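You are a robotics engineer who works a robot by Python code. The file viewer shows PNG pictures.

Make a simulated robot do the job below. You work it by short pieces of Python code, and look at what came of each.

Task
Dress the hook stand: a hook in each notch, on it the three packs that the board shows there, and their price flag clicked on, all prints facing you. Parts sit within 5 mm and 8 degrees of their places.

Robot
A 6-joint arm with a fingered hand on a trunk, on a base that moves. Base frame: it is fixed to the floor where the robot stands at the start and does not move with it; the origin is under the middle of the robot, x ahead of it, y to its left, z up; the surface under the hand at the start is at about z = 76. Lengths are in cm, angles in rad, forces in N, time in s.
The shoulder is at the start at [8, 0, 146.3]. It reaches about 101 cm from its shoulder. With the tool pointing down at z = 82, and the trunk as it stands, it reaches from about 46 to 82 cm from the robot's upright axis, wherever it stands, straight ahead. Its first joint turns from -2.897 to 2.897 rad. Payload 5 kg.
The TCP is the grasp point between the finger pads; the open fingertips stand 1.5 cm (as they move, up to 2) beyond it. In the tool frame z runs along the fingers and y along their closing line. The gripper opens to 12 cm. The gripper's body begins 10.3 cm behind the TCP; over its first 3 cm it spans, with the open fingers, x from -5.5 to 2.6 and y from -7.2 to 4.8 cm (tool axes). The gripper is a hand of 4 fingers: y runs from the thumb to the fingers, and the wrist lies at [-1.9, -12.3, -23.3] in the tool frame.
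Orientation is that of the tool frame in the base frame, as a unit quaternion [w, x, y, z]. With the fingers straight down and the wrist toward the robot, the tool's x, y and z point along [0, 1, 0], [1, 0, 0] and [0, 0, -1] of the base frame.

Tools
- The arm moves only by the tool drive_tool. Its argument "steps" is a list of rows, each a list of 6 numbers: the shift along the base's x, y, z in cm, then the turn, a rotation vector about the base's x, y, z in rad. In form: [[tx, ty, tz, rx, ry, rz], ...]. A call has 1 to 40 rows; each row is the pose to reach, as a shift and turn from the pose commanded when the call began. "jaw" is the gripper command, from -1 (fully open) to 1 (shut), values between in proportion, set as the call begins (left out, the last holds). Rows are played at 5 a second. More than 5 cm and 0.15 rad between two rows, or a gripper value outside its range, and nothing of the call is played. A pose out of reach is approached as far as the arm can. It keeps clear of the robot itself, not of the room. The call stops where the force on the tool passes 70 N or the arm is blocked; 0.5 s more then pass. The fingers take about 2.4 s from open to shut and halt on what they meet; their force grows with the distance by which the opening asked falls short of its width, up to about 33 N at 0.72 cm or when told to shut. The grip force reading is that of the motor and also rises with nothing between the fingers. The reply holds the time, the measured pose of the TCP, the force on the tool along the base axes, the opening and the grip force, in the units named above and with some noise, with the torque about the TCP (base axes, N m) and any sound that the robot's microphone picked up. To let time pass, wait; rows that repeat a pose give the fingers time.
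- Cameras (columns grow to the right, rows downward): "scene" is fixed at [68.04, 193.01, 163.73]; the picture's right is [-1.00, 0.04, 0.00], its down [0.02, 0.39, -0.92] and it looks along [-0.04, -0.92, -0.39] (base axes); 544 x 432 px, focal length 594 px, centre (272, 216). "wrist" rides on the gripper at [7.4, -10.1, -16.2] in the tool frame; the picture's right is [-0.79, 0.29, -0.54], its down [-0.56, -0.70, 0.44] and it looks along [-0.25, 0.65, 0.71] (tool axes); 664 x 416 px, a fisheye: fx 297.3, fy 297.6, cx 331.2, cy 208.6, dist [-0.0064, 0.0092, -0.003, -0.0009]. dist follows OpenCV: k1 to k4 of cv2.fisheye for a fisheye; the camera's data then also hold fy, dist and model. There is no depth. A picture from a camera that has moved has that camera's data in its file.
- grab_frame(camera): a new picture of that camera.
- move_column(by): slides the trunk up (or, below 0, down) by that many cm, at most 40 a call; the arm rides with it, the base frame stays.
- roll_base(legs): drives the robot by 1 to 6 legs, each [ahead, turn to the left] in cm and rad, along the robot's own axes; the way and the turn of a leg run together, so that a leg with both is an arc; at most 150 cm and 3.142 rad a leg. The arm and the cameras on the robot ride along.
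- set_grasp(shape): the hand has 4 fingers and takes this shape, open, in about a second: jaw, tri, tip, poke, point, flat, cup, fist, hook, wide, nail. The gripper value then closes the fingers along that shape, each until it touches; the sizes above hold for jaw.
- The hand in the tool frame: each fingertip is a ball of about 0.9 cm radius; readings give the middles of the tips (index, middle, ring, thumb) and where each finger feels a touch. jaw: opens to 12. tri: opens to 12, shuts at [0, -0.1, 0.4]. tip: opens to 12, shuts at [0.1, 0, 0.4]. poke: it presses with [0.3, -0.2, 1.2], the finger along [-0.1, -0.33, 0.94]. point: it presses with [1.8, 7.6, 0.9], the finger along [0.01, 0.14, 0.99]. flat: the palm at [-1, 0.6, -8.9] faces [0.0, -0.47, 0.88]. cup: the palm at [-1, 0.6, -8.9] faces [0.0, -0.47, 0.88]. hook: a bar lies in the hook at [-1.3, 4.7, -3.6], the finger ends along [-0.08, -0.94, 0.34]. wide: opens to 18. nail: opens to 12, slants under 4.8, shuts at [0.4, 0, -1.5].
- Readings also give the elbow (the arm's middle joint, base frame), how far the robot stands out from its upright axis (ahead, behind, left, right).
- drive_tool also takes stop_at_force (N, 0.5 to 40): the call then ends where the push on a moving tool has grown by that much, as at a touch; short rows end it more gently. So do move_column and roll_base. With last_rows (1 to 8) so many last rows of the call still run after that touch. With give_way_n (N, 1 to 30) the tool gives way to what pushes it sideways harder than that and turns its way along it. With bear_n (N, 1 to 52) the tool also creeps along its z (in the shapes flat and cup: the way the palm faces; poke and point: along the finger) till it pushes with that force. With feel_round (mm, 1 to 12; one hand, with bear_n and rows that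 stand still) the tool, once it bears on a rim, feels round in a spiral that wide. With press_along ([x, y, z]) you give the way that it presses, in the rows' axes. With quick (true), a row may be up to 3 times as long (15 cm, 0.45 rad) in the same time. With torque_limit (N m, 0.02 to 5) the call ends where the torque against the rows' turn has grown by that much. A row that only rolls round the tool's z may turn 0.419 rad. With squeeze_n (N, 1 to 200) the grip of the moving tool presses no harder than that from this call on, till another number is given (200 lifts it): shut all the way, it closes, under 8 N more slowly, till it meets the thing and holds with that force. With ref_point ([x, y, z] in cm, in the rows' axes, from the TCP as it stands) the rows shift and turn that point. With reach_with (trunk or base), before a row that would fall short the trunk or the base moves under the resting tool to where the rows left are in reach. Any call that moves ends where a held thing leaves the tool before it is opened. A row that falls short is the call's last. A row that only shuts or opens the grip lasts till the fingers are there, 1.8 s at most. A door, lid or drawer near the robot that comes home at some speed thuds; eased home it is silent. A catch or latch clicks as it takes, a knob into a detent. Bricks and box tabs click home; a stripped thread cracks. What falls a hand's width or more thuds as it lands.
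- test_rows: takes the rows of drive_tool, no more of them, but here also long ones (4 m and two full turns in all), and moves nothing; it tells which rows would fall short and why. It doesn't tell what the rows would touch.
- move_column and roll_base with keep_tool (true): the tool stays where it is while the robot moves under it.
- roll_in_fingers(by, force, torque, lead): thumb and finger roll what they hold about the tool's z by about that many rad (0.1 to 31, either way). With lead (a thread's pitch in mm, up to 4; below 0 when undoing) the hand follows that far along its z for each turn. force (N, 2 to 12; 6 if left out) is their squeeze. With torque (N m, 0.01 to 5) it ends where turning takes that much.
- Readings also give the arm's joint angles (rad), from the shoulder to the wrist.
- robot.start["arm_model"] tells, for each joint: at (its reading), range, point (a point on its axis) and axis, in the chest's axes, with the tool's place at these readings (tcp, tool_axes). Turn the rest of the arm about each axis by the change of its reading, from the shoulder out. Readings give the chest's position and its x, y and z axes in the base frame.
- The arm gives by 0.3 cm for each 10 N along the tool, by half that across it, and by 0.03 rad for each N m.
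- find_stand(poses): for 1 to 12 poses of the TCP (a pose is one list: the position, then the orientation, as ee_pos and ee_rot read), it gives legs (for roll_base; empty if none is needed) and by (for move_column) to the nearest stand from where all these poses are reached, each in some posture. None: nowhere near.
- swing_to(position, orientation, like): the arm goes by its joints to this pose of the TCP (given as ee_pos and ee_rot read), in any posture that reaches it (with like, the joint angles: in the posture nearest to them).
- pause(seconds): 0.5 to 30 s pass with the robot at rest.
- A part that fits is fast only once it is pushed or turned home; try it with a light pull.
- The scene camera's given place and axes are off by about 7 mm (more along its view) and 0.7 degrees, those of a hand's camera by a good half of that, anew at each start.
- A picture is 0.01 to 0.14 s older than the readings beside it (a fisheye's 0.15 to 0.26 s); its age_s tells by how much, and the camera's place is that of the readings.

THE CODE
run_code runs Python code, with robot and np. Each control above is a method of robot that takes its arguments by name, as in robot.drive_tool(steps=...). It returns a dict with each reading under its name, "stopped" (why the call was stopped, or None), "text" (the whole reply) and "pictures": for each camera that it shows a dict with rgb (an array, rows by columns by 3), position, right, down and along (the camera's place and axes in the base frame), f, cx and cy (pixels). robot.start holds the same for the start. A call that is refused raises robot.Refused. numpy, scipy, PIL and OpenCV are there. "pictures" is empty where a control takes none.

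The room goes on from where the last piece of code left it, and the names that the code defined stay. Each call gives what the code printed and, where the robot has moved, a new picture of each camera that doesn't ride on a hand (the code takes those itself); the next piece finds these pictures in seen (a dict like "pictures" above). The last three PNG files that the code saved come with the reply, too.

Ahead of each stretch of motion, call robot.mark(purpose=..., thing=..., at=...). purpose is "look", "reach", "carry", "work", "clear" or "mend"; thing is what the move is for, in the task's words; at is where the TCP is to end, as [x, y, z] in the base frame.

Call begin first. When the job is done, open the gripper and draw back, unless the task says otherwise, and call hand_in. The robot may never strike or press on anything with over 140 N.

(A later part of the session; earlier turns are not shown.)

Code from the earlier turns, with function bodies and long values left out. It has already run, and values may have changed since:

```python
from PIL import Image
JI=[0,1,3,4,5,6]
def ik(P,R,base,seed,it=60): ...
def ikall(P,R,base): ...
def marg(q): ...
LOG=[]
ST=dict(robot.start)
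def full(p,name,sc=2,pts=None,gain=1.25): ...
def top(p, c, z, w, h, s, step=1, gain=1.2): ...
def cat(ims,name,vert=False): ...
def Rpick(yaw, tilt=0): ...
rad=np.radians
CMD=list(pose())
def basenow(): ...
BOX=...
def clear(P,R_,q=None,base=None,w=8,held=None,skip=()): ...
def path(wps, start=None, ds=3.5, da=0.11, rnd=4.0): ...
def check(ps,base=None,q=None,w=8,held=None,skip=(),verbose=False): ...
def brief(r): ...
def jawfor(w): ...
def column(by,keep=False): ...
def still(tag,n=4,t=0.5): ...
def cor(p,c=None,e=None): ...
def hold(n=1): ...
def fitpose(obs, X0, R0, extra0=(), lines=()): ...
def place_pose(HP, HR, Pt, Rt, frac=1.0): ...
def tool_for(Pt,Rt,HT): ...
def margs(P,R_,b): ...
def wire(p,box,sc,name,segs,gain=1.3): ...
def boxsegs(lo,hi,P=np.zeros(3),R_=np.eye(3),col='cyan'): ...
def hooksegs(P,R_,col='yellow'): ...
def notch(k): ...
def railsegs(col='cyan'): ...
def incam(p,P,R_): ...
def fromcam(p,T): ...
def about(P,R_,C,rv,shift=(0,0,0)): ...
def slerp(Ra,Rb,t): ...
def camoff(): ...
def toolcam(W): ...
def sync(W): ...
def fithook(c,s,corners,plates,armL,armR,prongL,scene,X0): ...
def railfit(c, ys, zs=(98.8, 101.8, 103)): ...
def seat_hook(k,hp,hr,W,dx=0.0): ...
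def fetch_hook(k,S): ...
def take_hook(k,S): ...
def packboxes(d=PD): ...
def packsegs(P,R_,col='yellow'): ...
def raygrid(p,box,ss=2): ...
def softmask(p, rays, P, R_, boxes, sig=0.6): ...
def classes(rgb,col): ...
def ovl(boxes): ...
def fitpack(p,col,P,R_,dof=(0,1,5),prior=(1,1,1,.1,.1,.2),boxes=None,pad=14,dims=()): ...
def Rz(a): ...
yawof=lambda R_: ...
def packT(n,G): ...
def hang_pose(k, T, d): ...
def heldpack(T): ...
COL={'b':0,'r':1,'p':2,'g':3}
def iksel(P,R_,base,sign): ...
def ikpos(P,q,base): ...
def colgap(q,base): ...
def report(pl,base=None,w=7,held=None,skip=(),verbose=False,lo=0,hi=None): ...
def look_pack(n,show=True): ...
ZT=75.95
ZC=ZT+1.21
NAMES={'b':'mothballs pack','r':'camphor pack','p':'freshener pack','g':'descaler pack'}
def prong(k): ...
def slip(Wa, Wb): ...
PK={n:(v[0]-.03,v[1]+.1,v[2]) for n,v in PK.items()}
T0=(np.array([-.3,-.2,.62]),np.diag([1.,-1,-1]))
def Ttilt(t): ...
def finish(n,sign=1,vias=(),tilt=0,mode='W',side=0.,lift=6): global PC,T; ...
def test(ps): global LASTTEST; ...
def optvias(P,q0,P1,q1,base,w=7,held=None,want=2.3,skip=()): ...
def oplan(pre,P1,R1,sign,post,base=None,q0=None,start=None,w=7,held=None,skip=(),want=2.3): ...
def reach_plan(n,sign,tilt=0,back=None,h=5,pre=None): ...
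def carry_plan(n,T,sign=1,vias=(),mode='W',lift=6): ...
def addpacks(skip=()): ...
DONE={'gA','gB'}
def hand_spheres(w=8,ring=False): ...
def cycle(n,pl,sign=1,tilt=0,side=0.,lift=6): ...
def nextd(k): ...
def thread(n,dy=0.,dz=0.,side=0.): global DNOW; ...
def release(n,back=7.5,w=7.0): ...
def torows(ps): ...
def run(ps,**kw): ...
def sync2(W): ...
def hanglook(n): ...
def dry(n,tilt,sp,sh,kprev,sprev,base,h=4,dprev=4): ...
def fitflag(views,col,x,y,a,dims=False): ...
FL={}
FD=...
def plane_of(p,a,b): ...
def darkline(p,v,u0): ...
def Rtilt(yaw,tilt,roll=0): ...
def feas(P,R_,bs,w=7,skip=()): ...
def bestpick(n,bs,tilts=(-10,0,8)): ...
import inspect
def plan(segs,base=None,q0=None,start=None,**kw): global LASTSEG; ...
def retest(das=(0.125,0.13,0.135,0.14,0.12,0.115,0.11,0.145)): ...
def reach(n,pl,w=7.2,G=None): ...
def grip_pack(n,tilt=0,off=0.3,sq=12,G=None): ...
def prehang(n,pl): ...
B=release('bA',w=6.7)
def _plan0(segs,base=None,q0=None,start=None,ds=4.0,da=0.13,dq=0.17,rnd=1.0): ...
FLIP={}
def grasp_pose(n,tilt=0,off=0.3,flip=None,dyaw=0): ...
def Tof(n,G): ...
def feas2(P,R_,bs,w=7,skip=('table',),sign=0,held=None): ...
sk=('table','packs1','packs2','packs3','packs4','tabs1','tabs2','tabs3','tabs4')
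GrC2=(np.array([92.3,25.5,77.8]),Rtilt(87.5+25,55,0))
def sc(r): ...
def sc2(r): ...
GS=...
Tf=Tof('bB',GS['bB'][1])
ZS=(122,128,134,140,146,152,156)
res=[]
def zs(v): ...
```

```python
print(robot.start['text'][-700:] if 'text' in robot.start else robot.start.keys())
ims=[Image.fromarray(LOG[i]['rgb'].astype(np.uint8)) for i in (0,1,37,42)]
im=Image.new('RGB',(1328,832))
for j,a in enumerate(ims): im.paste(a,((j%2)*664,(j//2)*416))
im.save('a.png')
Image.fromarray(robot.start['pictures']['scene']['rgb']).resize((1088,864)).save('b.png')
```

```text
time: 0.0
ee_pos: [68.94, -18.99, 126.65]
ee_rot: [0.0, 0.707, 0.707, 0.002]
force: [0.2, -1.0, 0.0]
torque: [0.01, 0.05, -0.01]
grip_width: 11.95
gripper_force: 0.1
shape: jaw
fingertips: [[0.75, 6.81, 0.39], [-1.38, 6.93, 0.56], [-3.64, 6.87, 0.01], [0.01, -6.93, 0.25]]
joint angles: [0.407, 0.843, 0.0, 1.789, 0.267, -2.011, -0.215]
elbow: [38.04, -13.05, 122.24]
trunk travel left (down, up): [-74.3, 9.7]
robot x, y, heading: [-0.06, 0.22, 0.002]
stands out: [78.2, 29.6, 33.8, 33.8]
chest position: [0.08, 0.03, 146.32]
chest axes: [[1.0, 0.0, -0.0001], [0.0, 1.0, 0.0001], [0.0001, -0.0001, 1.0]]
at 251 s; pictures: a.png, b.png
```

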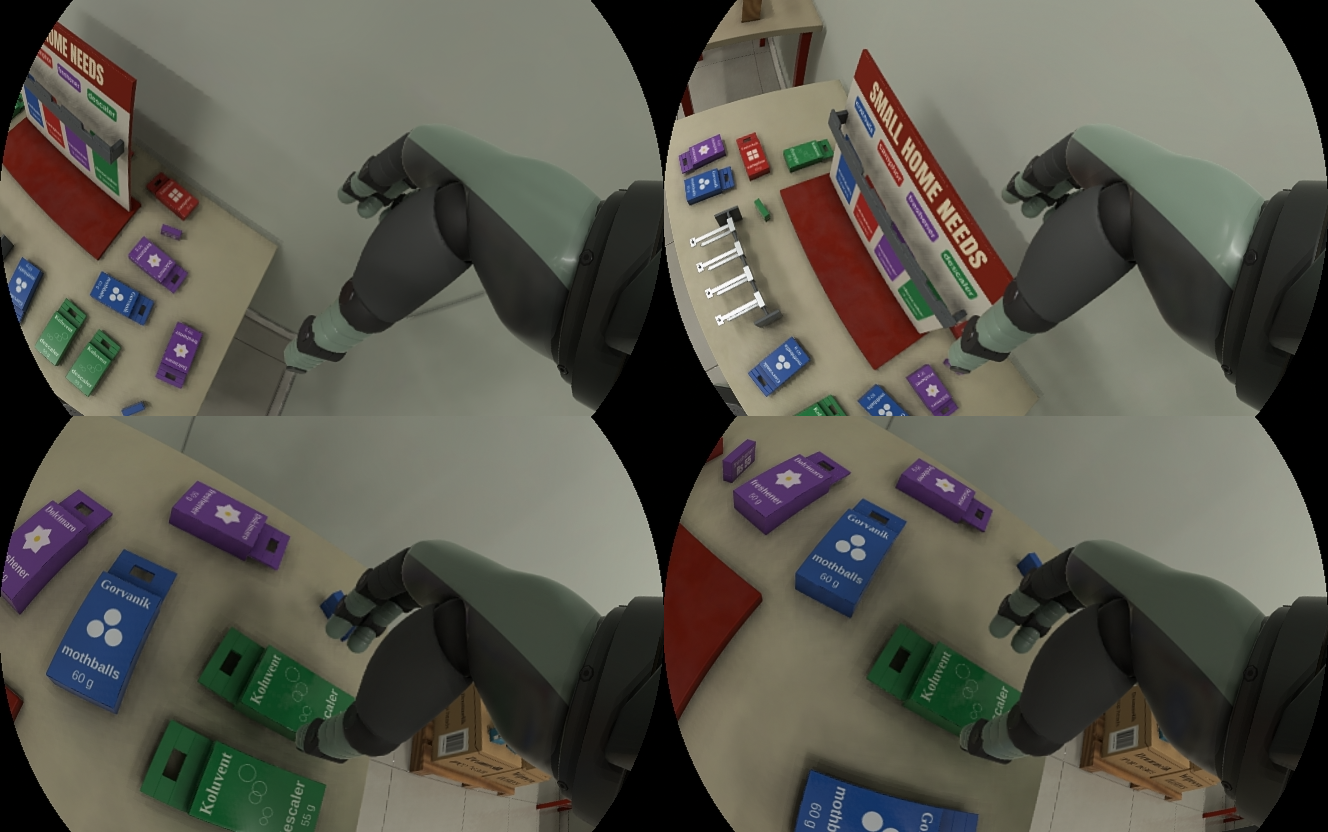

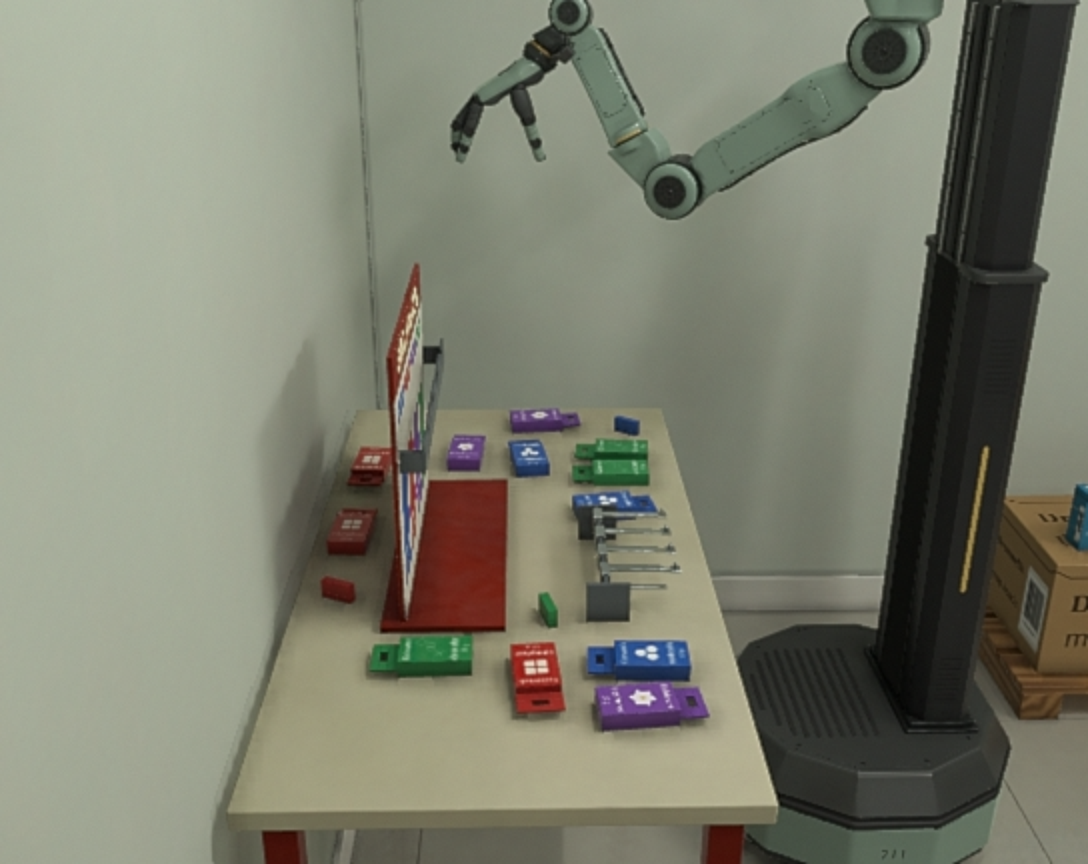

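```python
b=basenow();addpacks(['gC']);ZG=139;DZ=b[3]-ZG
G=grasp_pose('gC',8);bz=(*b[:3],ZG)
for sp in (-1,1):
    print('pick sign',sp,iksel(*G,bz,sp).round(2))
    pl=plan([('L',B,CMD[1]),('J',G[0]+[0,0,4.5+DZ],G[1],sp)]);report(pl,w=7,lo=2,verbose=sp<0)
    Tt=Ttilt(8);H=hang_pose(3,Tt,[-2.6,0,0])
    for up in (8,13):
        bu=(*b[:3],ZG+up);Gu=(G[0]+[0,0,up],G[1])
        report(oplan([],H[0]-[2,0,0],H[1],1,[('L',*H)],bu,iksel(*G,bz,sp),Gu,6,heldpack(Tt)),bu,6,heldpack(Tt),lo=2)
        print(clear(*hang_pose(3,Tt,[2.3,0,0]),iksel(*hang_pose(3,Tt,[2.3,0,0]),bu,1),bu,6)[:4])
```

```text
pick sign -1 [ 0.21  0.67  0.    0.74 -0.61 -1.68  2.2 ]
0 [72.5 47.5 92.5] [ 0.19  0.1   0.86 -1.74 -1.31 -2.5 ] (0.5, 'packs1', 'tip') toolz [ 1. -0. -0.]
1 [69.1 47.6 92.6] [ 0.12  0.03  0.96 -1.7  -1.36 -2.52] (3.4, 'packs1', 'tip') toolz [ 1. -0.  0.]
2 [67.4 47.4 92.9] [ 0.09 -0.    1.01 -1.66 -1.39 -2.47] (4.6, 'rack', 'palm') toolz [ 1. -0.  0.]
3 [67.4 47.1 93.4] [ 0.09  0.    1.01 -1.64 -1.41 -2.37] (4.4, 'rack', 'palm') toolz [ 1.  -0.1  0.1]
4 [67.6 46.8 94. ] [ 0.09  0.02  1.01 -1.61 -1.42 -2.26] (4.3, 'rack', 'palm') toolz [ 1.  -0.1  0.2]
5 [67.8 46.4 94.4] [ 0.09  0.04  1.01 -1.59 -1.43 -2.15] (3.4, 'prong1', 'tip') toolz [ 1.  -0.2  0.2]
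6 [67.9 46.1 94.8] [ 0.1   0.05  1.   -1.56 -1.44 -2.04] (2.4, 'prong1', 'tip') toolz [ 0.9 -0.2  0.3]
7 [68.  45.7 95.2] [ 0.1   0.07  1.   -1.54 -1.45 -1.93] (1.7, 'prong1', 'tip') toolz [ 0.9 -0.3  0.3]
8 [68.  45.4 95.5] [ 0.1   0.08  1.   -1.51 -1.46 -1.82] (1.2, 'prong1', 'tip') toolz [ 0.9 -0.3  0.4]
9 [68.  45.  95.7] [ 0.11  0.1   1.   -1.49 -1.47 -1.71] (1.0, 'prong1', 'tip') toolz [ 0.8 -0.4  0.4]
10 [67.9 44.7 95.8] [ 0.11  0.11  1.   -1.46 -1.48 -1.6 ] (1.3, 'prong1', 'tip') toolz [ 0.8 -0.5  0.4]
11 [67.8 44.5 95.9] [ 0.11  0.13  1.   -1.44 -1.49 -1.49] (1.3, 'arm1', 'tip') toolz [ 0.7 -0.5  0.4]
12 [67.7 44.2 95.9] [ 0.11  0.14  0.99 -1.41 -1.5  -1.39] (1.3, 'arm1', 'tip') toolz [ 0.7 -0.6  0.4]
13 [67.6 44.1 95.8] [ 0.12  0.16  0.99 -1.39 -1.51 -1.27] (1.5, 'arm1', 'tip') toolz [ 0.6 -0.7  0.4]
14 [67.4 43.9 95.7] [ 0.12  0.18  0.99 -1.36 -1.52 -1.16] (2.0, 'arm1', 'tip') toolz [ 0.5 -0.7  0.4]
15 [67.3 43.9 95.5] [ 0.12  0.19  0.99 -1.34 -1.53 -1.05] (2.5, 'arm1', 'tip') toolz [ 0.5 -0.8  0.4]
16 [67.2 43.9 95.2] [ 0.13  0.21  0.99 -1.31 -1.54 -0.94] (2.5, 'packs1', 'ring') toolz [ 0.4 -0.8  0.4]
17 [67.  44.  94.9] [ 0.13  0.22  0.99 -1.29 -1.55 -0.83] (2.1, 'packs1', 'ring') toolz [ 0.3 -0.9  0.3]
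18 [66.9 44.2 94.6] [ 0.13  0.24  0.98 -1.26 -1.56 -0.72] (1.7, 'packs1', 'ring') toolz [ 0.3 -0.9  0.3]
19 [66.8 44.5 94.3] [ 0.14  0.25  0.98 -1.24 -1.57 -0.61] (1.4, 'packs1', 'ring') toolz [ 0.2 -1.   0.2]
20 [66.8 44.8 93.9] [ 0.14  0.27  0.98 -1.21 -1.58 -0.5 ] (1.1, 'packs1', 'ring') toolz [ 0.1 -1.   0.2]
21 [66.8 45.2 93.5] [ 0.14  0.29  0.98 -1.19 -1.59 -0.39] (0.8, 'packs1', 'ring') toolz [ 0.  -1.   0.1]
22 [66.8 45.8 93.2] [ 0.14  0.3   0.98 -1.16 -1.6  -0.27] (0.3, 'packs1', 'fing') toolz [-0. -1.  0.]
23 [66.9 46.3 92.8] [ 0.15  0.32  0.97 -1.14 -1.61 -0.16] (-0.2, 'packs1', 'fing') toolz [-0.1 -1.  -0.1]
24 [67.  47.  92.5] [ 0.15  0.33  0.97 -1.11 -1.62 -0.05] (-0.4, 'packs1', 'fing') toolz [-0.1 -1.  -0.1]
25 [67.2 47.7 92.1] [ 0.15  0.35  0.97 -1.09 -1.63  0.06] (-0.6, 'packs1', 'fing') toolz [-0.2 -1.  -0.2]
26 [67.4 48.5 91.9] [ 0.16  0.37  0.97 -1.06 -1.64  0.18] (-0.8, 'packs1', 'fing') toolz [-0.2 -0.9 -0.3]
27 [67.7 49.4 91.6] [ 0.16  0.38  0.97 -1.03 -1.65  0.29] (-0.7, 'packs1', 'fing') toolz [-0.3 -0.9 -0.4]
28 [68.1 50.3 91.5] [ 0.16  0.4   0.97 -1.01 -1.66  0.41] (-1.0, 'packs1', 'fing') toolz [-0.3 -0.8 -0.5]
29 [68.5 51.2 91.3] [ 0.17  0.41  0.96 -0.98 -1.67  0.52] (-0.7, 'packs1', 'fing') toolz [-0.3 -0.8 -0.5]
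30 [69.  52.1 91.3] [ 0.17  0.43  0.96 -0.96 -1.68  0.64] (-0.9, 'packs1', 'fing') toolz [-0.3 -0.7 -0.6]
31 [69.6 53.1 91.3] [ 0.17  0.45  0.96 -0.93 -1.69  0.75] (-0.6, 'packs1', 'fing') toolz [-0.3 -0.7 -0.7]
32 [70.2 54.1 91.4] [ 0.18  0.46  0.96 -0.9  -1.7   0.87] (-0.3, 'packs1', 'tip') toolz [-0.3 -0.6 -0.7]
33 [70.8 55.  91.5] [ 0.18  0.48  0.96 -0.88 -1.71  0.98] (0.2, 'packs1', 'tip') toolz [-0.3 -0.5 -0.8]
34 [71.5 56.  91.8] [ 0.18  0.5   0.95 -0.85 -1.72  1.1 ] (0.9, 'packs1', 'tip') toolz [-0.3 -0.5 -0.8]
35 [72.2 56.9 92.1] [ 0.19  0.51  0.95 -0.82 -1.73  1.22] (1.1, 'rail', 'fing') toolz [-0.3 -0.4 -0.9]
36 [73.  57.8 92.5] [ 0.19  0.53  0.95 -0.8  -1.74  1.33] (0.9, 'rail', 'fing') toolz [-0.2 -0.3 -0.9]
37 [73.8 58.7 92.9] [ 0.19  0.55  0.95 -0.77 -1.75  1.45] (0.8, 'rail', 'fing') toolz [-0.2 -0.3 -1. ]
38 [74.6 59.5 93.5] [ 0.2   0.56  0.95 -0.74 -1.76  1.57] (0.9, 'rail', 'fing') toolz [-0.1 -0.2 -1. ]
39 [75.4 60.2 94.1] [ 0.2   0.58  0.95 -0.72 -1.77  1.69] (1.2, 'rail', 'fing') toolz [-0.1 -0.1 -1. ]
40 [76.2 60.9 94.7] [ 0.2   0.6   0.94 -0.69 -1.78  1.81] (1.5, 'rail', 'fing') toolz [-0.  -0.1 -1. ]
41 [77.  61.6 95.5] [ 0.2   0.61  0.94 -0.66 -1.79  1.93] (1.7, 'rail', 'fing') toolz [ 0. -0. -1.]
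42 [77.7 62.2 96.2] [ 0.21  0.63  0.94 -0.64 -1.81  2.05] (1.9, 'rail', 'fing') toolz [ 0.1 -0.  -1. ]
43 [78.1 62.4 96.6] [ 0.21  0.64  0.94 -0.62 -1.81  2.11] (2.0, 'rail', 'fing') toolz [ 0.1  0.  -1. ]
44 rows len 36 rot 5.3; margin (0.2, 'j', 5, 'row', 43) clear (-1.0, 'packs1', 'fing', 28) col 13.7 q [ 0.21  0.64  0.94 -0.62 -1.81  2.11]
23 rows len 57 rot 2.0; margin (0.34, 'j', 5, 'row', 0) clear (0.9, 'packs1', 'held', 9) col 4.2 q [ 1.26 -0.18  1.29  0.34  0.6   1.35]
[(0.7, 'packs4', 'tip'), (1.7, 'rack', 'wrist'), (3.5, 'tabs4', 'tip'), (4.3, 'packs3', 'tip')]
27 rows len 77 rot 2.3; margin (0.34, 'j', 5, 'row', 0) clear (0.8, 'packs1', 'held', 11) col 4.2 q [ 1.26 -0.09  1.01  0.28  0.78  1.43]
[(0.7, 'packs4', 'tip'), (1.7, 'rack', 'wrist'), (3.5, 'tabs4', 'tip'), (4.3, 'packs3', 'tip')]
pick sign 1 [ 0.21  0.67  0.    0.74  2.54  1.68 -0.94]
53 rows len 100 rot 6.4; margin (0.2, 'j', 5, 'row', 52) clear (-3.2, 'table', 'fing', 12) col 13.7 q [ 0.21  0.64  0.94  2.52  1.81 -1.03]
20 rows len 53 rot 1.6; margin (0.33, 'j', 5, 'row', 0) clear (1.1, 'arm4', 'held', 19) col 4.9 q [ 1.26 -0.18  1.29  0.34  0.6   1.35]
[(0.7, 'packs4', 'tip'), (1.7, 'rack', 'wrist'), (3.5, 'tabs4', 'tip'), (4.3, 'packs3', 'tip')]
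20 rows len 52 rot 1.7; margin (0.33, 'j', 5, 'row', 0) clear (1.1, 'arm4', 'held', 19) col 7.8 q [ 1.26 -0.09  1.01  0.28  0.78  1.43]
[(0.7, 'packs4', 'tip'), (1.7, 'rack', 'wrist'), (3.5, 'tabs4', 'tip'), (4.3, 'packs3', 'tip')]
at 251 s; pictures: none, as the robot has not moved
```

```python
b=basenow();addpacks(['gC']);ZG=138;DZ=b[3]-ZG
G=grasp_pose('gC',5);bz=(*b[:3],ZG)
pl=oplan([('L',B,CMD[1])],G[0]+[0,0.3,4.5+DZ],G[1],1,[],want=3);ok=report(pl,w=7,lo=2,verbose=True);test(pl[0]);print(iksel(*G,bz,1))
```

```text
0 [72.5 47.5 92.5] [ 0.19  0.1   0.86 -1.74 -1.31 -2.5 ] (0.5, 'packs1', 'tip') toolz [ 1. -0. -0.]
1 [69.1 47.6 92.4] [ 0.12  0.02  0.97 -1.69 -1.35 -2.53] (3.4, 'packs1', 'tip') toolz [ 1. -0. -0.]
2 [67.4 47.7 92.3] [ 0.09 -0.03  1.06 -1.63 -1.35 -2.52] (4.4, 'rack', 'palm') toolz [ 1. -0. -0.]
3 [67.3 48.1 92.1] [ 0.08 -0.06  1.14 -1.56 -1.3  -2.5 ] (4.1, 'rack', 'palm') toolz [ 1.  0. -0.]
4 [67.5 48.5 91.9] [ 0.08 -0.08  1.22 -1.48 -1.24 -2.47] (3.7, 'rack', 'palm') toolz [ 1.  0. -0.]
5 [67.7 48.9 91.8] [ 0.09 -0.1   1.28 -1.4  -1.18 -2.45] (3.5, 'rack', 'palm') toolz [ 1.  0. -0.]
6 [67.8 49.3 91.6] [ 0.1  -0.12  1.35 -1.33 -1.12 -2.42] (3.3, 'rack', 'palm') toolz [ 1.  0. -0.]
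7 [68.  49.7 91.4] [ 0.12 -0.14  1.4  -1.25 -1.06 -2.39] (3.2, 'rack', 'palm') toolz [ 1.  0. -0.]
8 [68.2 50.1 91.2] [ 0.14 -0.16  1.45 -1.17 -1.   -2.37] (3.2, 'rack', 'palm') toolz [ 1.  0. -0.]
9 [68.4 50.5 91.1] [ 0.16 -0.17  1.49 -1.09 -0.94 -2.34] (3.2, 'rack', 'palm') toolz [ 1.  0. -0.]
10 [68.6 50.8 91. ] [ 0.19 -0.18  1.53 -1.01 -0.88 -2.31] (3.4, 'rack', 'palm') toolz [ 1.  0. -0.]
11 [68.7 51.2 90.8] [ 0.21 -0.19  1.55 -0.93 -0.82 -2.28] (3.6, 'packs1', 'tip') toolz [1. 0. 0.]
12 [68.9 51.6 90.7] [ 0.24 -0.2   1.58 -0.85 -0.76 -2.25] (3.5, 'packs1', 'tip') toolz [1. 0. 0.]
13 [69.  52.  90.7] [ 0.27 -0.21  1.59 -0.77 -0.69 -2.22] (3.4, 'packs1', 'tip') toolz [ 1. -0.  0.]
14 [69.2 52.4 90.6] [ 0.29 -0.22  1.6  -0.68 -0.63 -2.2 ] (3.6, 'packs1', 'tip') toolz [ 1. -0.  0.]
15 [69.4 52.8 90.5] [ 0.32 -0.22  1.61 -0.6  -0.56 -2.17] (3.6, 'packs1', 'tip') toolz [ 1. -0.  0.]
16 [69.5 53.2 90.5] [ 0.34 -0.23  1.61 -0.52 -0.5  -2.14] (3.4, 'packs1', 'tip') toolz [ 1.  -0.1  0. ]
17 [69.7 53.5 90.5] [ 0.36 -0.23  1.61 -0.43 -0.44 -2.11] (3.3, 'packs1', 'tip') toolz [ 1.  -0.1 -0. ]
18 [69.8 53.9 90.5] [ 0.38 -0.23  1.6  -0.35 -0.37 -2.08] (3.1, 'packs1', 'tip') toolz [ 1.  -0.1 -0. ]
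19 [69.9 54.3 90.6] [ 0.39 -0.23  1.59 -0.26 -0.3  -2.05] (3.1, 'packs1', 'tip') toolz [ 1.  -0.1 -0. ]
20 [70.1 54.7 90.7] [ 0.4  -0.23  1.57 -0.18 -0.24 -2.02] (3.0, 'packs1', 'tip') toolz [ 1.  -0.2 -0. ]
21 [70.2 55.  90.8] [ 0.41 -0.23  1.55 -0.09 -0.17 -1.99] (3.0, 'packs1', 'tip') toolz [ 1.  -0.2 -0.1]
22 [70.4 55.4 90.9] [ 0.41 -0.22  1.53 -0.   -0.11 -1.96] (3.0, 'packs1', 'tip') toolz [ 1.  -0.2 -0.1]
23 [70.6 55.8 91. ] [ 0.41 -0.22  1.51  0.09 -0.04 -1.93] (3.0, 'packs1', 'tip') toolz [ 1.  -0.2 -0.1]
24 [70.7 56.2 91.2] [ 0.4  -0.21  1.49  0.18  0.04 -1.89] (3.1, 'packs1', 'tip') toolz [ 1.  -0.3 -0.1]
25 [70.9 56.6 91.3] [ 0.39 -0.2   1.46  0.28  0.11 -1.86] (3.3, 'packs1', 'tip') toolz [ 0.9 -0.3 -0.2]
26 [71.1 57.  91.5] [ 0.37 -0.19  1.43  0.37  0.18 -1.83] (3.4, 'packs1', 'tip') toolz [ 0.9 -0.3 -0.2]
27 [71.3 57.4 91.7] [ 0.35 -0.18  1.41  0.46  0.25 -1.8 ] (3.2, 'rack', 'cam') toolz [ 0.9 -0.3 -0.2]
28 [71.5 57.8 92. ] [ 0.32 -0.17  1.38  0.55  0.32 -1.76] (3.5, 'rack', 'cam') toolz [ 0.9 -0.3 -0.3]
29 [71.8 58.2 92.2] [ 0.29 -0.15  1.36  0.65  0.4  -1.73] (4.4, 'packs1', 'tip') toolz [ 0.9 -0.3 -0.3]
30 [72.  58.6 92.5] [ 0.26 -0.14  1.34  0.74  0.47 -1.7 ] (4.9, 'packs1', 'tip') toolz [ 0.9 -0.3 -0.3]
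31 [72.3 59.  92.7] [ 0.23 -0.12  1.32  0.84  0.54 -1.66] (5.5, 'packs1', 'tip') toolz [ 0.9 -0.3 -0.4]
32 [72.5 59.4 93. ] [ 0.19 -0.1   1.3   0.94  0.62 -1.63] (6.1, 'packs1', 'tip') toolz [ 0.9 -0.3 -0.4]
33 [72.8 59.7 93.2] [ 0.16 -0.08  1.29  1.03  0.69 -1.6 ] (6.8, 'packs1', 'tip') toolz [ 0.8 -0.3 -0.4]
34 [73.1 60.1 93.5] [ 0.13 -0.05  1.27  1.13  0.76 -1.56] (6.7, 'rail', 'tip') toolz [ 0.8 -0.3 -0.5]
35 [73.4 60.4 93.8] [ 0.1  -0.03  1.27  1.22  0.83 -1.53] (6.3, 'rail', 'tip') toolz [ 0.8 -0.3 -0.5]
36 [73.7 60.7 94.1] [ 0.07  0.    1.26  1.31  0.91 -1.5 ] (5.9, 'rail', 'tip') toolz [ 0.8 -0.3 -0.6]
37 [74.  61.  94.3] [ 0.05  0.03  1.26  1.4   0.98 -1.47] (5.6, 'rail', 'tip') toolz [ 0.7 -0.3 -0.6]
38 [74.3 61.2 94.6] [ 0.04  0.06  1.25  1.49  1.04 -1.43] (5.2, 'rail', 'tip') toolz [ 0.7 -0.3 -0.6]
39 [74.6 61.5 94.8] [ 0.02  0.09  1.25  1.58  1.11 -1.4 ] (4.9, 'rail', 'tip') toolz [ 0.7 -0.3 -0.7]
40 [74.9 61.7 95.1] [ 0.02  0.13  1.26  1.67  1.18 -1.37] (4.6, 'rail', 'fing') toolz [ 0.6 -0.3 -0.7]
41 [75.2 61.8 95.3] [ 0.02  0.16  1.26  1.75  1.24 -1.34] (4.2, 'rail', 'fing') toolz [ 0.6 -0.2 -0.8]
42 [75.5 62.  95.6] [ 0.02  0.2   1.26  1.84  1.31 -1.31] (3.9, 'rail', 'fing') toolz [ 0.6 -0.2 -0.8]
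43 [75.8 62.1 95.8] [ 0.03  0.23  1.26  1.92  1.37 -1.28] (3.7, 'rail', 'fing') toolz [ 0.5 -0.2 -0.8]
44 [76.1 62.2 96. ] [ 0.04  0.27  1.26  2.    1.44 -1.26] (3.5, 'rail', 'fing') toolz [ 0.5 -0.2 -0.9]
45 [76.4 62.3 96.3] [ 0.06  0.31  1.25  2.09  1.5  -1.23] (3.4, 'rail', 'fing') toolz [ 0.5 -0.1 -0.9]
46 [76.8 62.4 96.5] [ 0.08  0.36  1.24  2.17  1.57 -1.2 ] (3.2, 'rail', 'fing') toolz [ 0.4 -0.1 -0.9]
47 [77.1 62.5 96.7] [ 0.11  0.41  1.22  2.26  1.63 -1.17] (3.0, 'rail', 'fing') toolz [ 0.4 -0.1 -0.9]
48 [77.4 62.6 97. ] [ 0.14  0.47  1.18  2.34  1.7  -1.14] (2.7, 'rail', 'fing') toolz [ 0.3 -0.  -1. ]
49 [77.8 62.7 97.1] [ 0.17  0.54  1.1   2.43  1.76 -1.11] (2.5, 'rail', 'fing') toolz [ 0.2 -0.  -1. ]
50 [78.  62.7 97.4] [ 0.2   0.63  0.98  2.5   1.82 -1.08] (2.4, 'rail', 'fing') toolz [ 0.1  0.  -1. ]
51 [78.1 62.7 97.6] [ 0.22  0.68  0.91  2.54  1.85 -1.07] (2.3, 'rail', 'fing') toolz [ 0.1  0.  -1. ]
52 rows len 27 rot 6.3; margin (0.16, 'j', 5, 'row', 51) clear (2.3, 'rail', 'fing', 51) col 4.9 q [ 0.22  0.68  0.91  2.54  1.85 -1.07]
test: ok
[ 0.22   0.707  0.     0.719  2.556  1.714 -0.982]
at 251 s; pictures: scene
```

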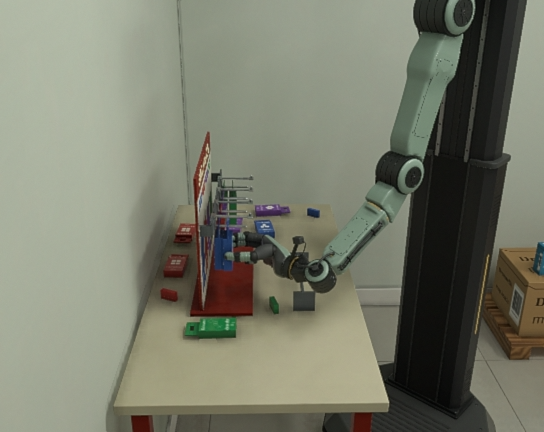

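```python
def addflags(skip=()):
    for col,(x,y,a) in FL.items():
        BOX.pop('f'+col,None)
        if col in skip: continue
        c=np.array([[x,y,0]]*4)+np.array([[u,v,0] for u in(-.6,.6) for v in(-2.37,2.37)])@Rz(rad(a)).T
        BOX['f'+col]=([c[:,0].min(),c[:,1].min(),ZT],[c[:,0].max(),c[:,1].max(),ZT+2.7])
addflags();addpacks([])
ok=report(pl,w=7,lo=2)
print(min(clear(p,r,q,b,7,skip=[n for n in BOX if n not in('fg','table','kgC')])[0] for (p,r),q in zip(*pl)))
if ok:
    robot.mark(purpose='reach',thing=NAMES['g'],at=G[0].tolist())
    r=run(pl[0],jaw=jawfor(7.0));print(ST['joint angles'])
    W=still('gC high',5);sync(W);full(W,'a.png')
```

```text
52 rows len 27 rot 6.3; margin (0.16, 'j', 5, 'row', 51) clear (2.3, 'rail', 'fing', 51) col 4.9 q [ 0.22  0.68  0.91  2.54  1.85 -1.07]
(4.8, 'fg', 'fing')
ee_pos=[74.45, 61.75, 94.78] force=[0.1, 0.6, 0.0] torque=[0.02, -0.04, 0.01] grip_width=7.03 gripper_force=0.0  {"joints allow a turn about the tool's z of": [2.793, -0.698]}
  err [-0.15  0.29 -0.04] [-0.     0.003  0.   ]
ee_pos=[78.05, 62.86, 97.87] force=[0.2, 0.4, 0.4] torque=[0.01, -0.01, 0.0] grip_width=7.03 gripper_force=0.0  {"joints allow a turn about the tool's z of": [0.524, -1.571]}
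  err [-0.06  0.13  0.23] [-0.003 -0.001  0.002]
[0.215, 0.677, 0.0, 0.913, 2.536, 1.852, -1.072]
gC high pos [78.07, 62.87, 97.89] F [-0.1, -0.9, 0.3] T [0.02, -0.02, -0.02] w 7.03
sync [-0.07  0.04  0.21] [-0.001 -0.002  0.004]
at 263 s; pictures: scene, a.png
```

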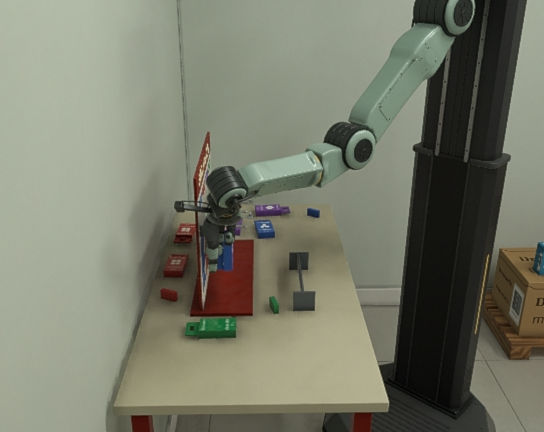

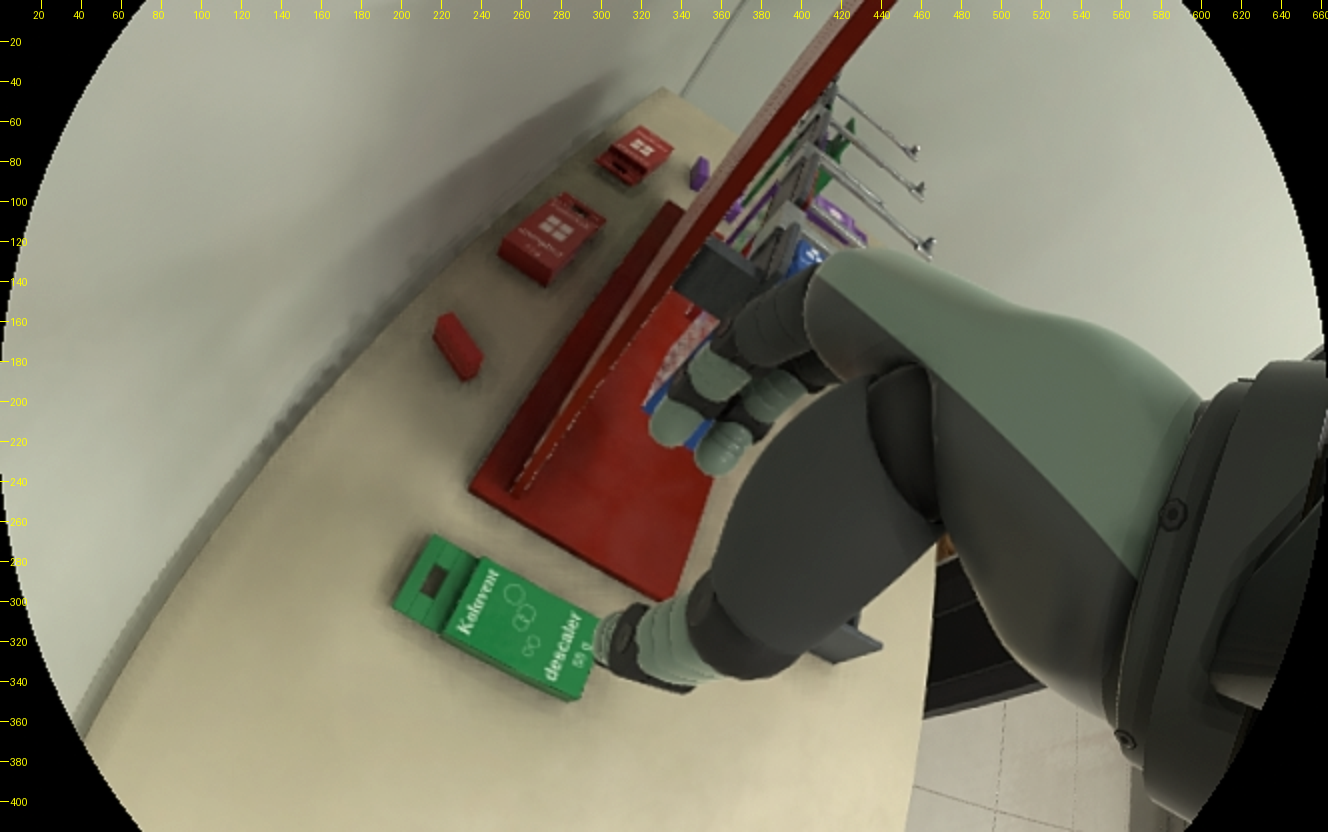

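```python
WB=W;c=cor(W);ims=[]
for n in ('gC','rC','rA'):
    x,y,a=PK[n];Pn,Rn,box=fitpack(c,n[0],[x,y,ZC],Rz(rad(a)),pad=8);print(n,np.round(PK[n],2),Pn.round(2),round(yawof(Rn),1))
    if n!='rA':PK[n]=(Pn[0],Pn[1],yawof(Rn))
    wire(c,box,5 if n!='gC' else 3,'a.png',packsegs(Pn,Rn),gain=1.8);ims.append(Image.open('a.png').convert('RGB'))
P_,R_,d_,data=fitflag([W],'r',*FL['r']);wire(c,data[0][3],8,'a.png',boxsegs(P_,R_,-FD,FD) if False else [],gain=1.8);ims.append(Image.open('a.png').convert('RGB'))
cat(ims,'a.png')
top(c,(88,32),ZT,60,28,18,step=2,gain=1.7).save('b.png');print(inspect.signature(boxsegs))
```

```text
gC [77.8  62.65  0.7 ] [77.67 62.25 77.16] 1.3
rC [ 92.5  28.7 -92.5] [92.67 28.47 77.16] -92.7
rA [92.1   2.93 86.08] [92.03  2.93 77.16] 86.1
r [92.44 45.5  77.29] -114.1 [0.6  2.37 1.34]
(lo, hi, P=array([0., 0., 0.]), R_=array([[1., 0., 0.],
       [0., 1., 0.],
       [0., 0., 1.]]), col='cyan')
at 263 s; pictures: a.png, b.png
```

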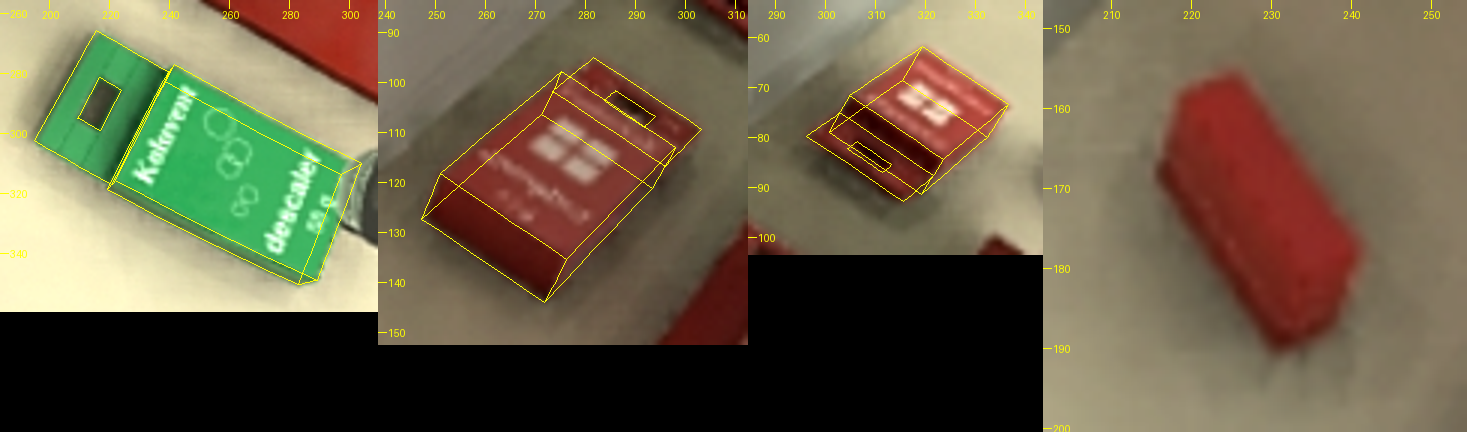

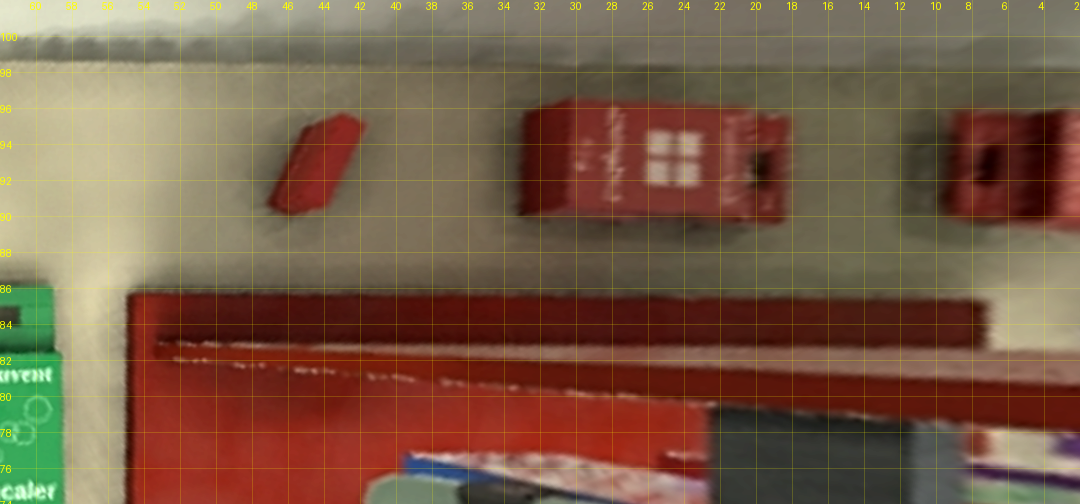

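```python
FL['r']=(92.42,45.55,-114.6)
G=grasp_pose('gC',5);robot.mark(purpose='reach',thing=NAMES['g'],at=G[0].tolist())
r=column(-15.5)
W=look_pack('gC')
b=basenow();G=grasp_pose('gC',5);addpacks(['gC']);print(G[0]-CMD[0]);check(path([G],ds=1.6),w=7,skip=['table'])
o=grip_pack('gC',5)
if o: T,PC=o;Wa=LOG[-1]
```

```text
ee_pos=[78.06, 62.77, 82.37] force=[-0.1, -0.4, 0.7] torque=[-0.01, 0.0, 0.0] grip_width=7.03 gripper_force=0.0  
  chest [15.78, 35.16, 137.87]
gC above pos [78.07, 62.87, 82.37] F [1.0, 0.6, -0.5] T [-0.04, 0.01, 0.01] w 7.03
sync [-0.01  0.06 -0.02] [ 0.     0.    -0.002]
gC [77.67 62.25  1.29] -> [77.68 62.37  0.8 ]
[-0.042 -0.68  -4.552]
4 rows; margin (0.18, 'j', 5, 'row', 0) clear (1.4, 'plate', 'tip', 3) maxstep 0.06 q [ 0.22  0.7   0.    0.74  2.55  1.72 -0.99]
ee_pos=[78.08, 62.15, 77.79] force=[-0.1, 0.9, 0.4] torque=[0.04, 0.03, 0.0] grip_width=7.03 gripper_force=0.0  {"joints allow a turn about the tool's z of": [0.175, -1.571]}
  err [ 0.09 -0.01  0.01] [ 0.001 -0.005  0.   ]
ee_pos=[78.07, 62.15, 77.79] force=[0.0, -0.7, 0.1] torque=[-0.04, -0.04, -0.01] grip_width=5.18 gripper_force=11.5  {'mean force': [0.01, -0.07, 0.05], 'touch': [[1.15, 2.73, 0.47], [-1.08, 2.71, 0.43], None, [0.0, -2.94, 0.45]], "joints allow a turn about the tool's z of": [0.175, -1.571]}
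  err [ 0.08 -0.01  0.01] [ 0.001 -0.005  0.   ]
gC shut pos [78.08, 62.16, 77.8] F [-0.5, -0.4, 0.5] T [-0.04, 0.01, 0.04] w 5.15
sync [ 0.13 -0.16 -0.17] [ 0.    -0.003  0.004]
pack [77.7  61.97 77.16] [0.  0.  1.9]
at 271 s; pictures: scene, a.png
```

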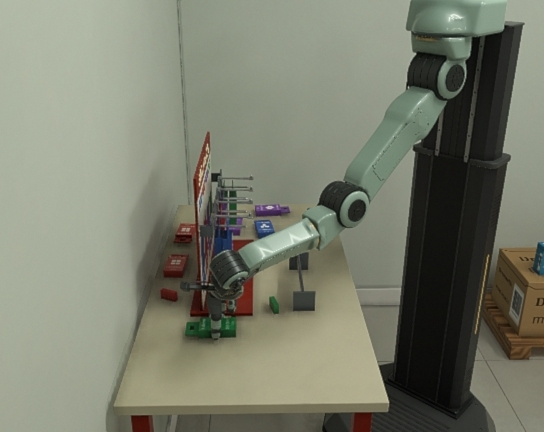

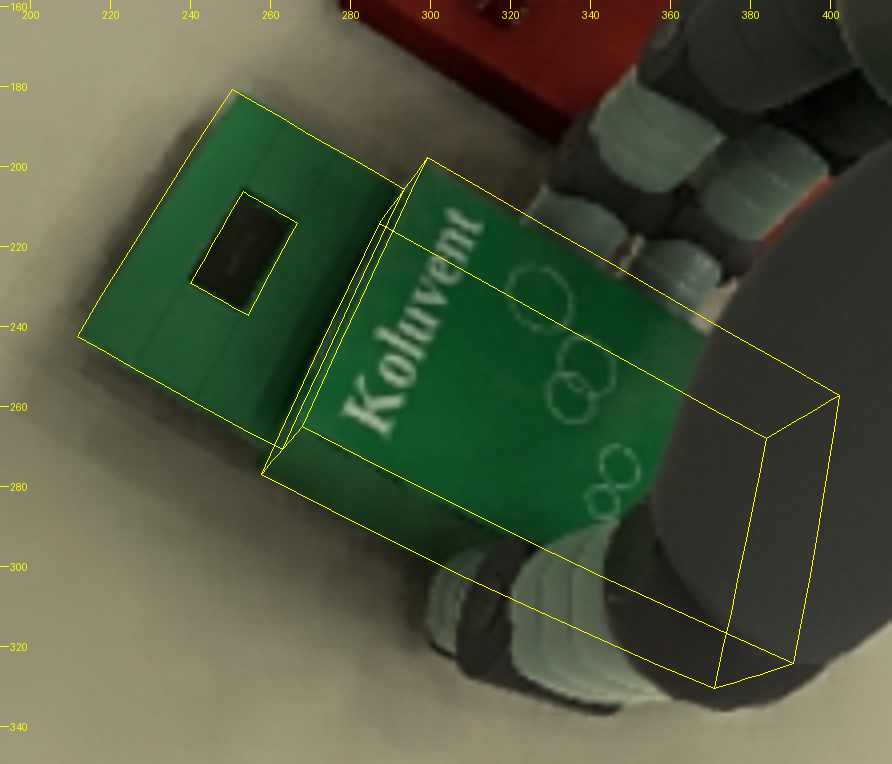

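```python
n='gC';k=3;H=hang_pose(k,T,[-2.6,0,0]);robot.mark(purpose='carry',thing=NAMES['g'],at=H[0].tolist())
r=column(9)
pl=oplan([],H[0]-[2,0,0],H[1],1,[('L',*H)],w=6,held=heldpack(T));ok=report(pl,w=6,held=heldpack(T));test(pl[0])
if ok and LASTTEST:
    Wb=prehang(n,pl)
    if slip(Wa,Wb)<2.3:
        r=thread(n)
        if not r['stopped']: DONE.add(n)
```

```text
ee_pos=[78.01, 62.09, 86.57] force=[0.0, 0.6, -0.7] torque=[0.01, 0.01, -0.03] grip_width=5.09 gripper_force=12.4  {'touch': [[1.22, 2.76, 0.45], [-1.12, 2.73, 0.41], None, [-0.07, -2.97, 0.37]]}
  chest [15.91, 35.25, 146.87]
21 rows len 52 rot 1.7; margin (0.29, 'j', 5, 'row', 0) clear (1.1, 'arm4', 'held', 20) col 4.8 q [ 1.25 -0.21  1.37  0.43  0.5   1.26]
test: ok
ee_pos=[67.02, 17.52, 92.67] force=[0.3, 0.3, -1.5] torque=[0.02, -0.02, -0.01] grip_width=5.06 gripper_force=12.0  {'touch': [[1.2, 2.82, 0.59], [-1.24, 2.75, 0.48], None, [-0.01, -2.94, 0.26]], "joints allow a turn about the tool's z of": [0.349, -1.222]}
  err [ 0.14  0.14 -0.21] [ 0.004  0.004 -0.001]
[1.234, -0.209, 0.0, 1.375, 0.464, 0.501, 1.222]
gC pre pos [67.0, 17.52, 92.69] F [-0.3, -0.1, -1.2] T [0.0, 0.0, 0.0] w 5.06
sync2 [ 0.07  0.09 -0.19]
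hole - tip [-2.49  0.11 -0.28]
print shift 1 0 corr 0.93
6 rows; margin (0.96, 'j', 1, 'row', 0) clear (0.5, 'packs4', 'tip', 4) maxstep 0.03 q [ 1.18 -0.1   0.    1.26  0.56  0.53  1.14]
ee_pos=[71.59, 17.38, 93.01] force=[0.4, 1.2, -0.1] torque=[0.01, 0.0, 0.01] grip_width=5.06 gripper_force=11.9  {'touch': [[1.13, 2.73, 0.5], [-1.09, 2.73, 0.48], None, [-0.03, -3.02, 0.28]], "joints allow a turn about the tool's z of": [0.349, -0.873]}
  err [-0.08  0.03  0.43] [ 0.003 -0.001  0.007]
gC on pos [71.58, 17.38, 93.03] F [0.7, -0.1, -1.4] T [0.02, 0.0, 0.0] w 5.06
[-0.13, -0.2, -0.52]
hole - tip [ 2.18  0.02 -0.02]
at 280 s; pictures: scene, a.png
```

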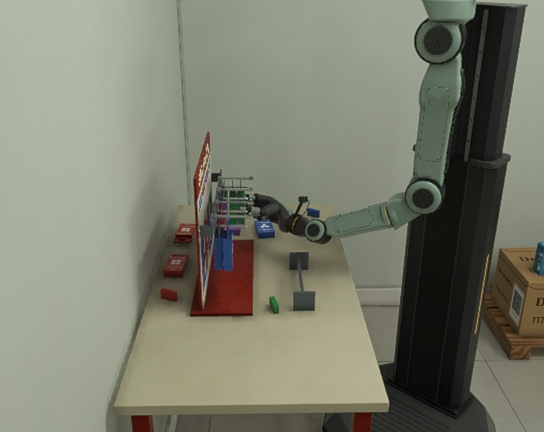

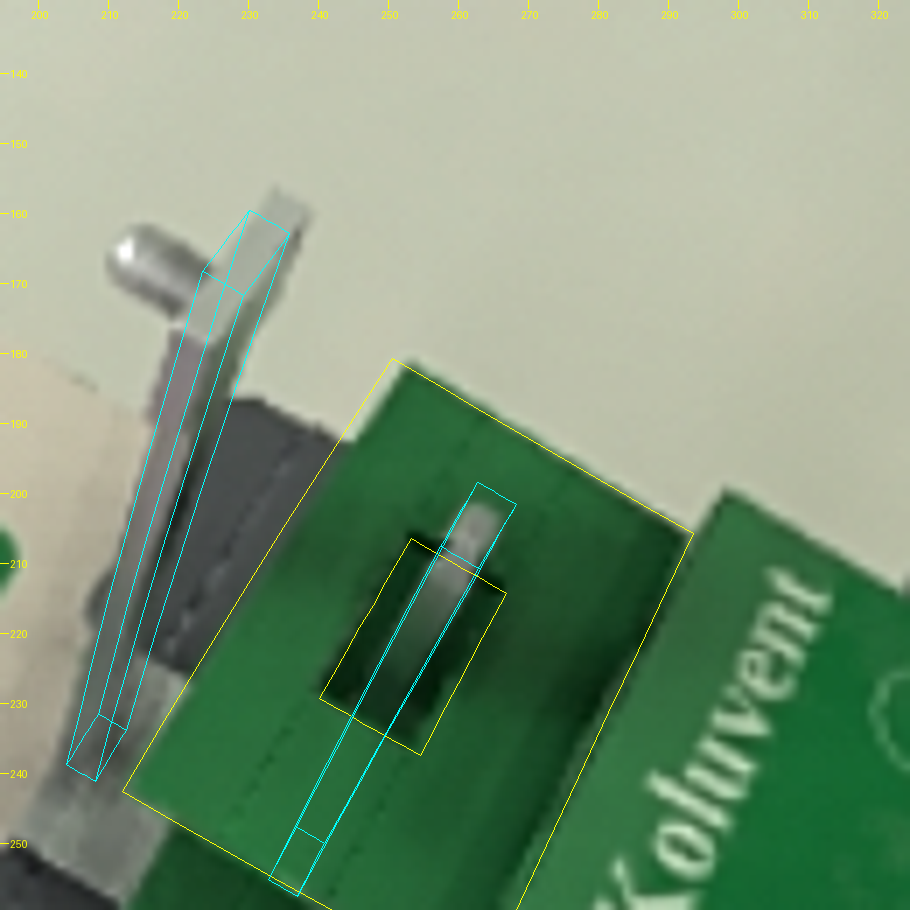

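```python
B=release('gC',w=6.7,back=6.5)
def dry2(n,G,sp,sh,base,start,q0,back,h=4.5,dlast=2.4):
    k=COL[n[0]];Tt=Tof(n,G);H=hang_pose(k,Tt,[-2.6,0,0]);addpacks([n]);qg=iksel(*G,base,sp)
    print(n,'signs',sp,sh,'base',np.round(base,1))
    if qg is None: print('  no ik');return
    if start is not None: report(oplan([('L',back,start[1])] if back is not None else [],G[0]+[0,0,h+2],G[1],sp,[('L',G[0]+[0,0,h],G[1])],base,q0,start),base,7,lo=2)
    print('  grasp',clear(*G,qg,base,7,skip=['table'])[:3],qg[JI].round(2))
    pl=oplan([('L',G[0]+[0,0,h+1],G[1])],H[0]-[2,0,0],H[1],sh,[('L',*H)],base,qg,G,6,heldpack(Tt));report(pl,base,6,heldpack(Tt),lo=2)
    if pl is None: return
    E=hang_pose(k,Tt,[dlast,0,0]);qe=ik(*E,base,pl[1][-1]);print('  end',clear(*E,qe,base,6)[:3],qe[JI].round(2),'col %.1f'%colgap(qe,base));return E,qe
b=basenow();G=grasp_pose('bB',3,.3,True)
for sp in (1,-1):
  for sh in (1,-1): dry2('bB',G,sp,sh,b,CMD,ST['joint angles'],B)
```

```text
ee_pos=[71.57, 17.38, 93.05] force=[0.0, -0.3, 0.7] torque=[0.0, 0.03, -0.01] grip_width=6.7 gripper_force=0.0  {'mean force': [0.0, -0.05, -0.3], "joints allow a turn about the tool's z of": [0.349, -0.873]}
  err [-0.1   0.03  0.47] [ 0.003 -0.001  0.007]
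None
bB signs 1 1 base [ 15.9  35.2   0.8 146.9]
23 rows len 23 rot 2.4; margin (0.33, 'j', 4, 'row', 22) clear (3.8, 'kpA', 'tip', 22) col 6.6 q [ 1.74  0.43  1.08 -2.53  1.26  1.97]
  grasp [(1.9, 'kpA', 'fing'), (5.7, 'plate', 'tip'), (9.9, 'kpB', 'ring')] [ 1.74  0.47  0.87 -2.49  1.13  1.87]
19 rows len 51 rot 2.0; margin (0.35, 'j', 4, 'row', 1) clear (1.1, 'arm1', 'held', 18) col 4.9 q [ 1.03 -0.33  1.68 -1.45  0.89 -0.22]
  end [(0.8, 'packs1', 'tip'), (2.1, 'rack', 'cam'), (2.3, 'prong1', 'ring')] [ 0.99 -0.21  1.59 -1.45  0.85 -0.19] col 7.3
bB signs 1 -1 base [ 15.9  35.2   0.8 146.9]
23 rows len 23 rot 2.4; margin (0.33, 'j', 4, 'row', 22) clear (3.8, 'kpA', 'tip', 22) col 6.6 q [ 1.74  0.43  1.08 -2.53  1.26  1.97]
  grasp [(1.9, 'kpA', 'fing'), (5.7, 'plate', 'tip'), (9.9, 'kpB', 'ring')] [ 1.74  0.47  0.87 -2.49  1.13  1.87]
44 rows len 53 rot 5.2; margin (0.08, 'j', 6, 'row', 43) clear (1.1, 'arm1', 'held', 43) col 4.7 q [ 1.03 -0.33  1.68  1.7  -0.89  2.92]
  end [(0.8, 'packs1', 'tip'), (2.1, 'rack', 'cam'), (2.3, 'prong1', 'ring')] [ 0.99 -0.21  1.59  1.69 -0.85  2.95] col 7.3
bB signs -1 1 base [ 15.9  35.2   0.8 146.9]
23 rows len 24 rot 2.5; margin (0.72, 'j', 5, 'row', 21) clear (3.8, 'kpA', 'tip', 22) col 8.3 q [ 1.74  0.43  1.08  0.61 -1.26 -1.17]
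  grasp [(1.9, 'kpA', 'fing'), (5.7, 'plate', 'tip'), (9.9, 'kpB', 'ring')] [ 1.74  0.47  0.87  0.65 -1.13 -1.27]
23 rows len 53 rot 2.4; margin (0.65, 'j', 3, 'row', 0) clear (1.1, 'arm1', 'held', 22) col 4.8 q [ 1.03 -0.33  1.68 -1.45  0.89 -0.22]
  end [(0.8, 'packs1', 'tip'), (2.1, 'rack', 'cam'), (2.3, 'prong1', 'ring')] [ 0.99 -0.21  1.59 -1.45  0.85 -0.19] col 7.3
bB signs -1 -1 base [ 15.9  35.2   0.8 146.9]
23 rows len 24 rot 2.5; margin (0.72, 'j', 5, 'row', 21) clear (3.8, 'kpA', 'tip', 22) col 8.3 q [ 1.74  0.43  1.08  0.61 -1.26 -1.17]
  grasp [(1.9, 'kpA', 'fing'), (5.7, 'plate', 'tip'), (9.9, 'kpB', 'ring')] [ 1.74  0.47  0.87  0.65 -1.13 -1.27]
40 rows len 52 rot 4.7; margin (0.08, 'j', 6, 'row', 39) clear (1.1, 'arm1', 'held', 39) col 4.8 q [ 1.03 -0.33  1.68  1.7  -0.89  2.92]
  end [(0.8, 'packs1', 'tip'), (2.1, 'rack', 'cam'), (2.3, 'prong1', 'ring')] [ 0.99 -0.21  1.59  1.69 -0.85  2.95] col 7.3
at 282 s; pictures: scene
```

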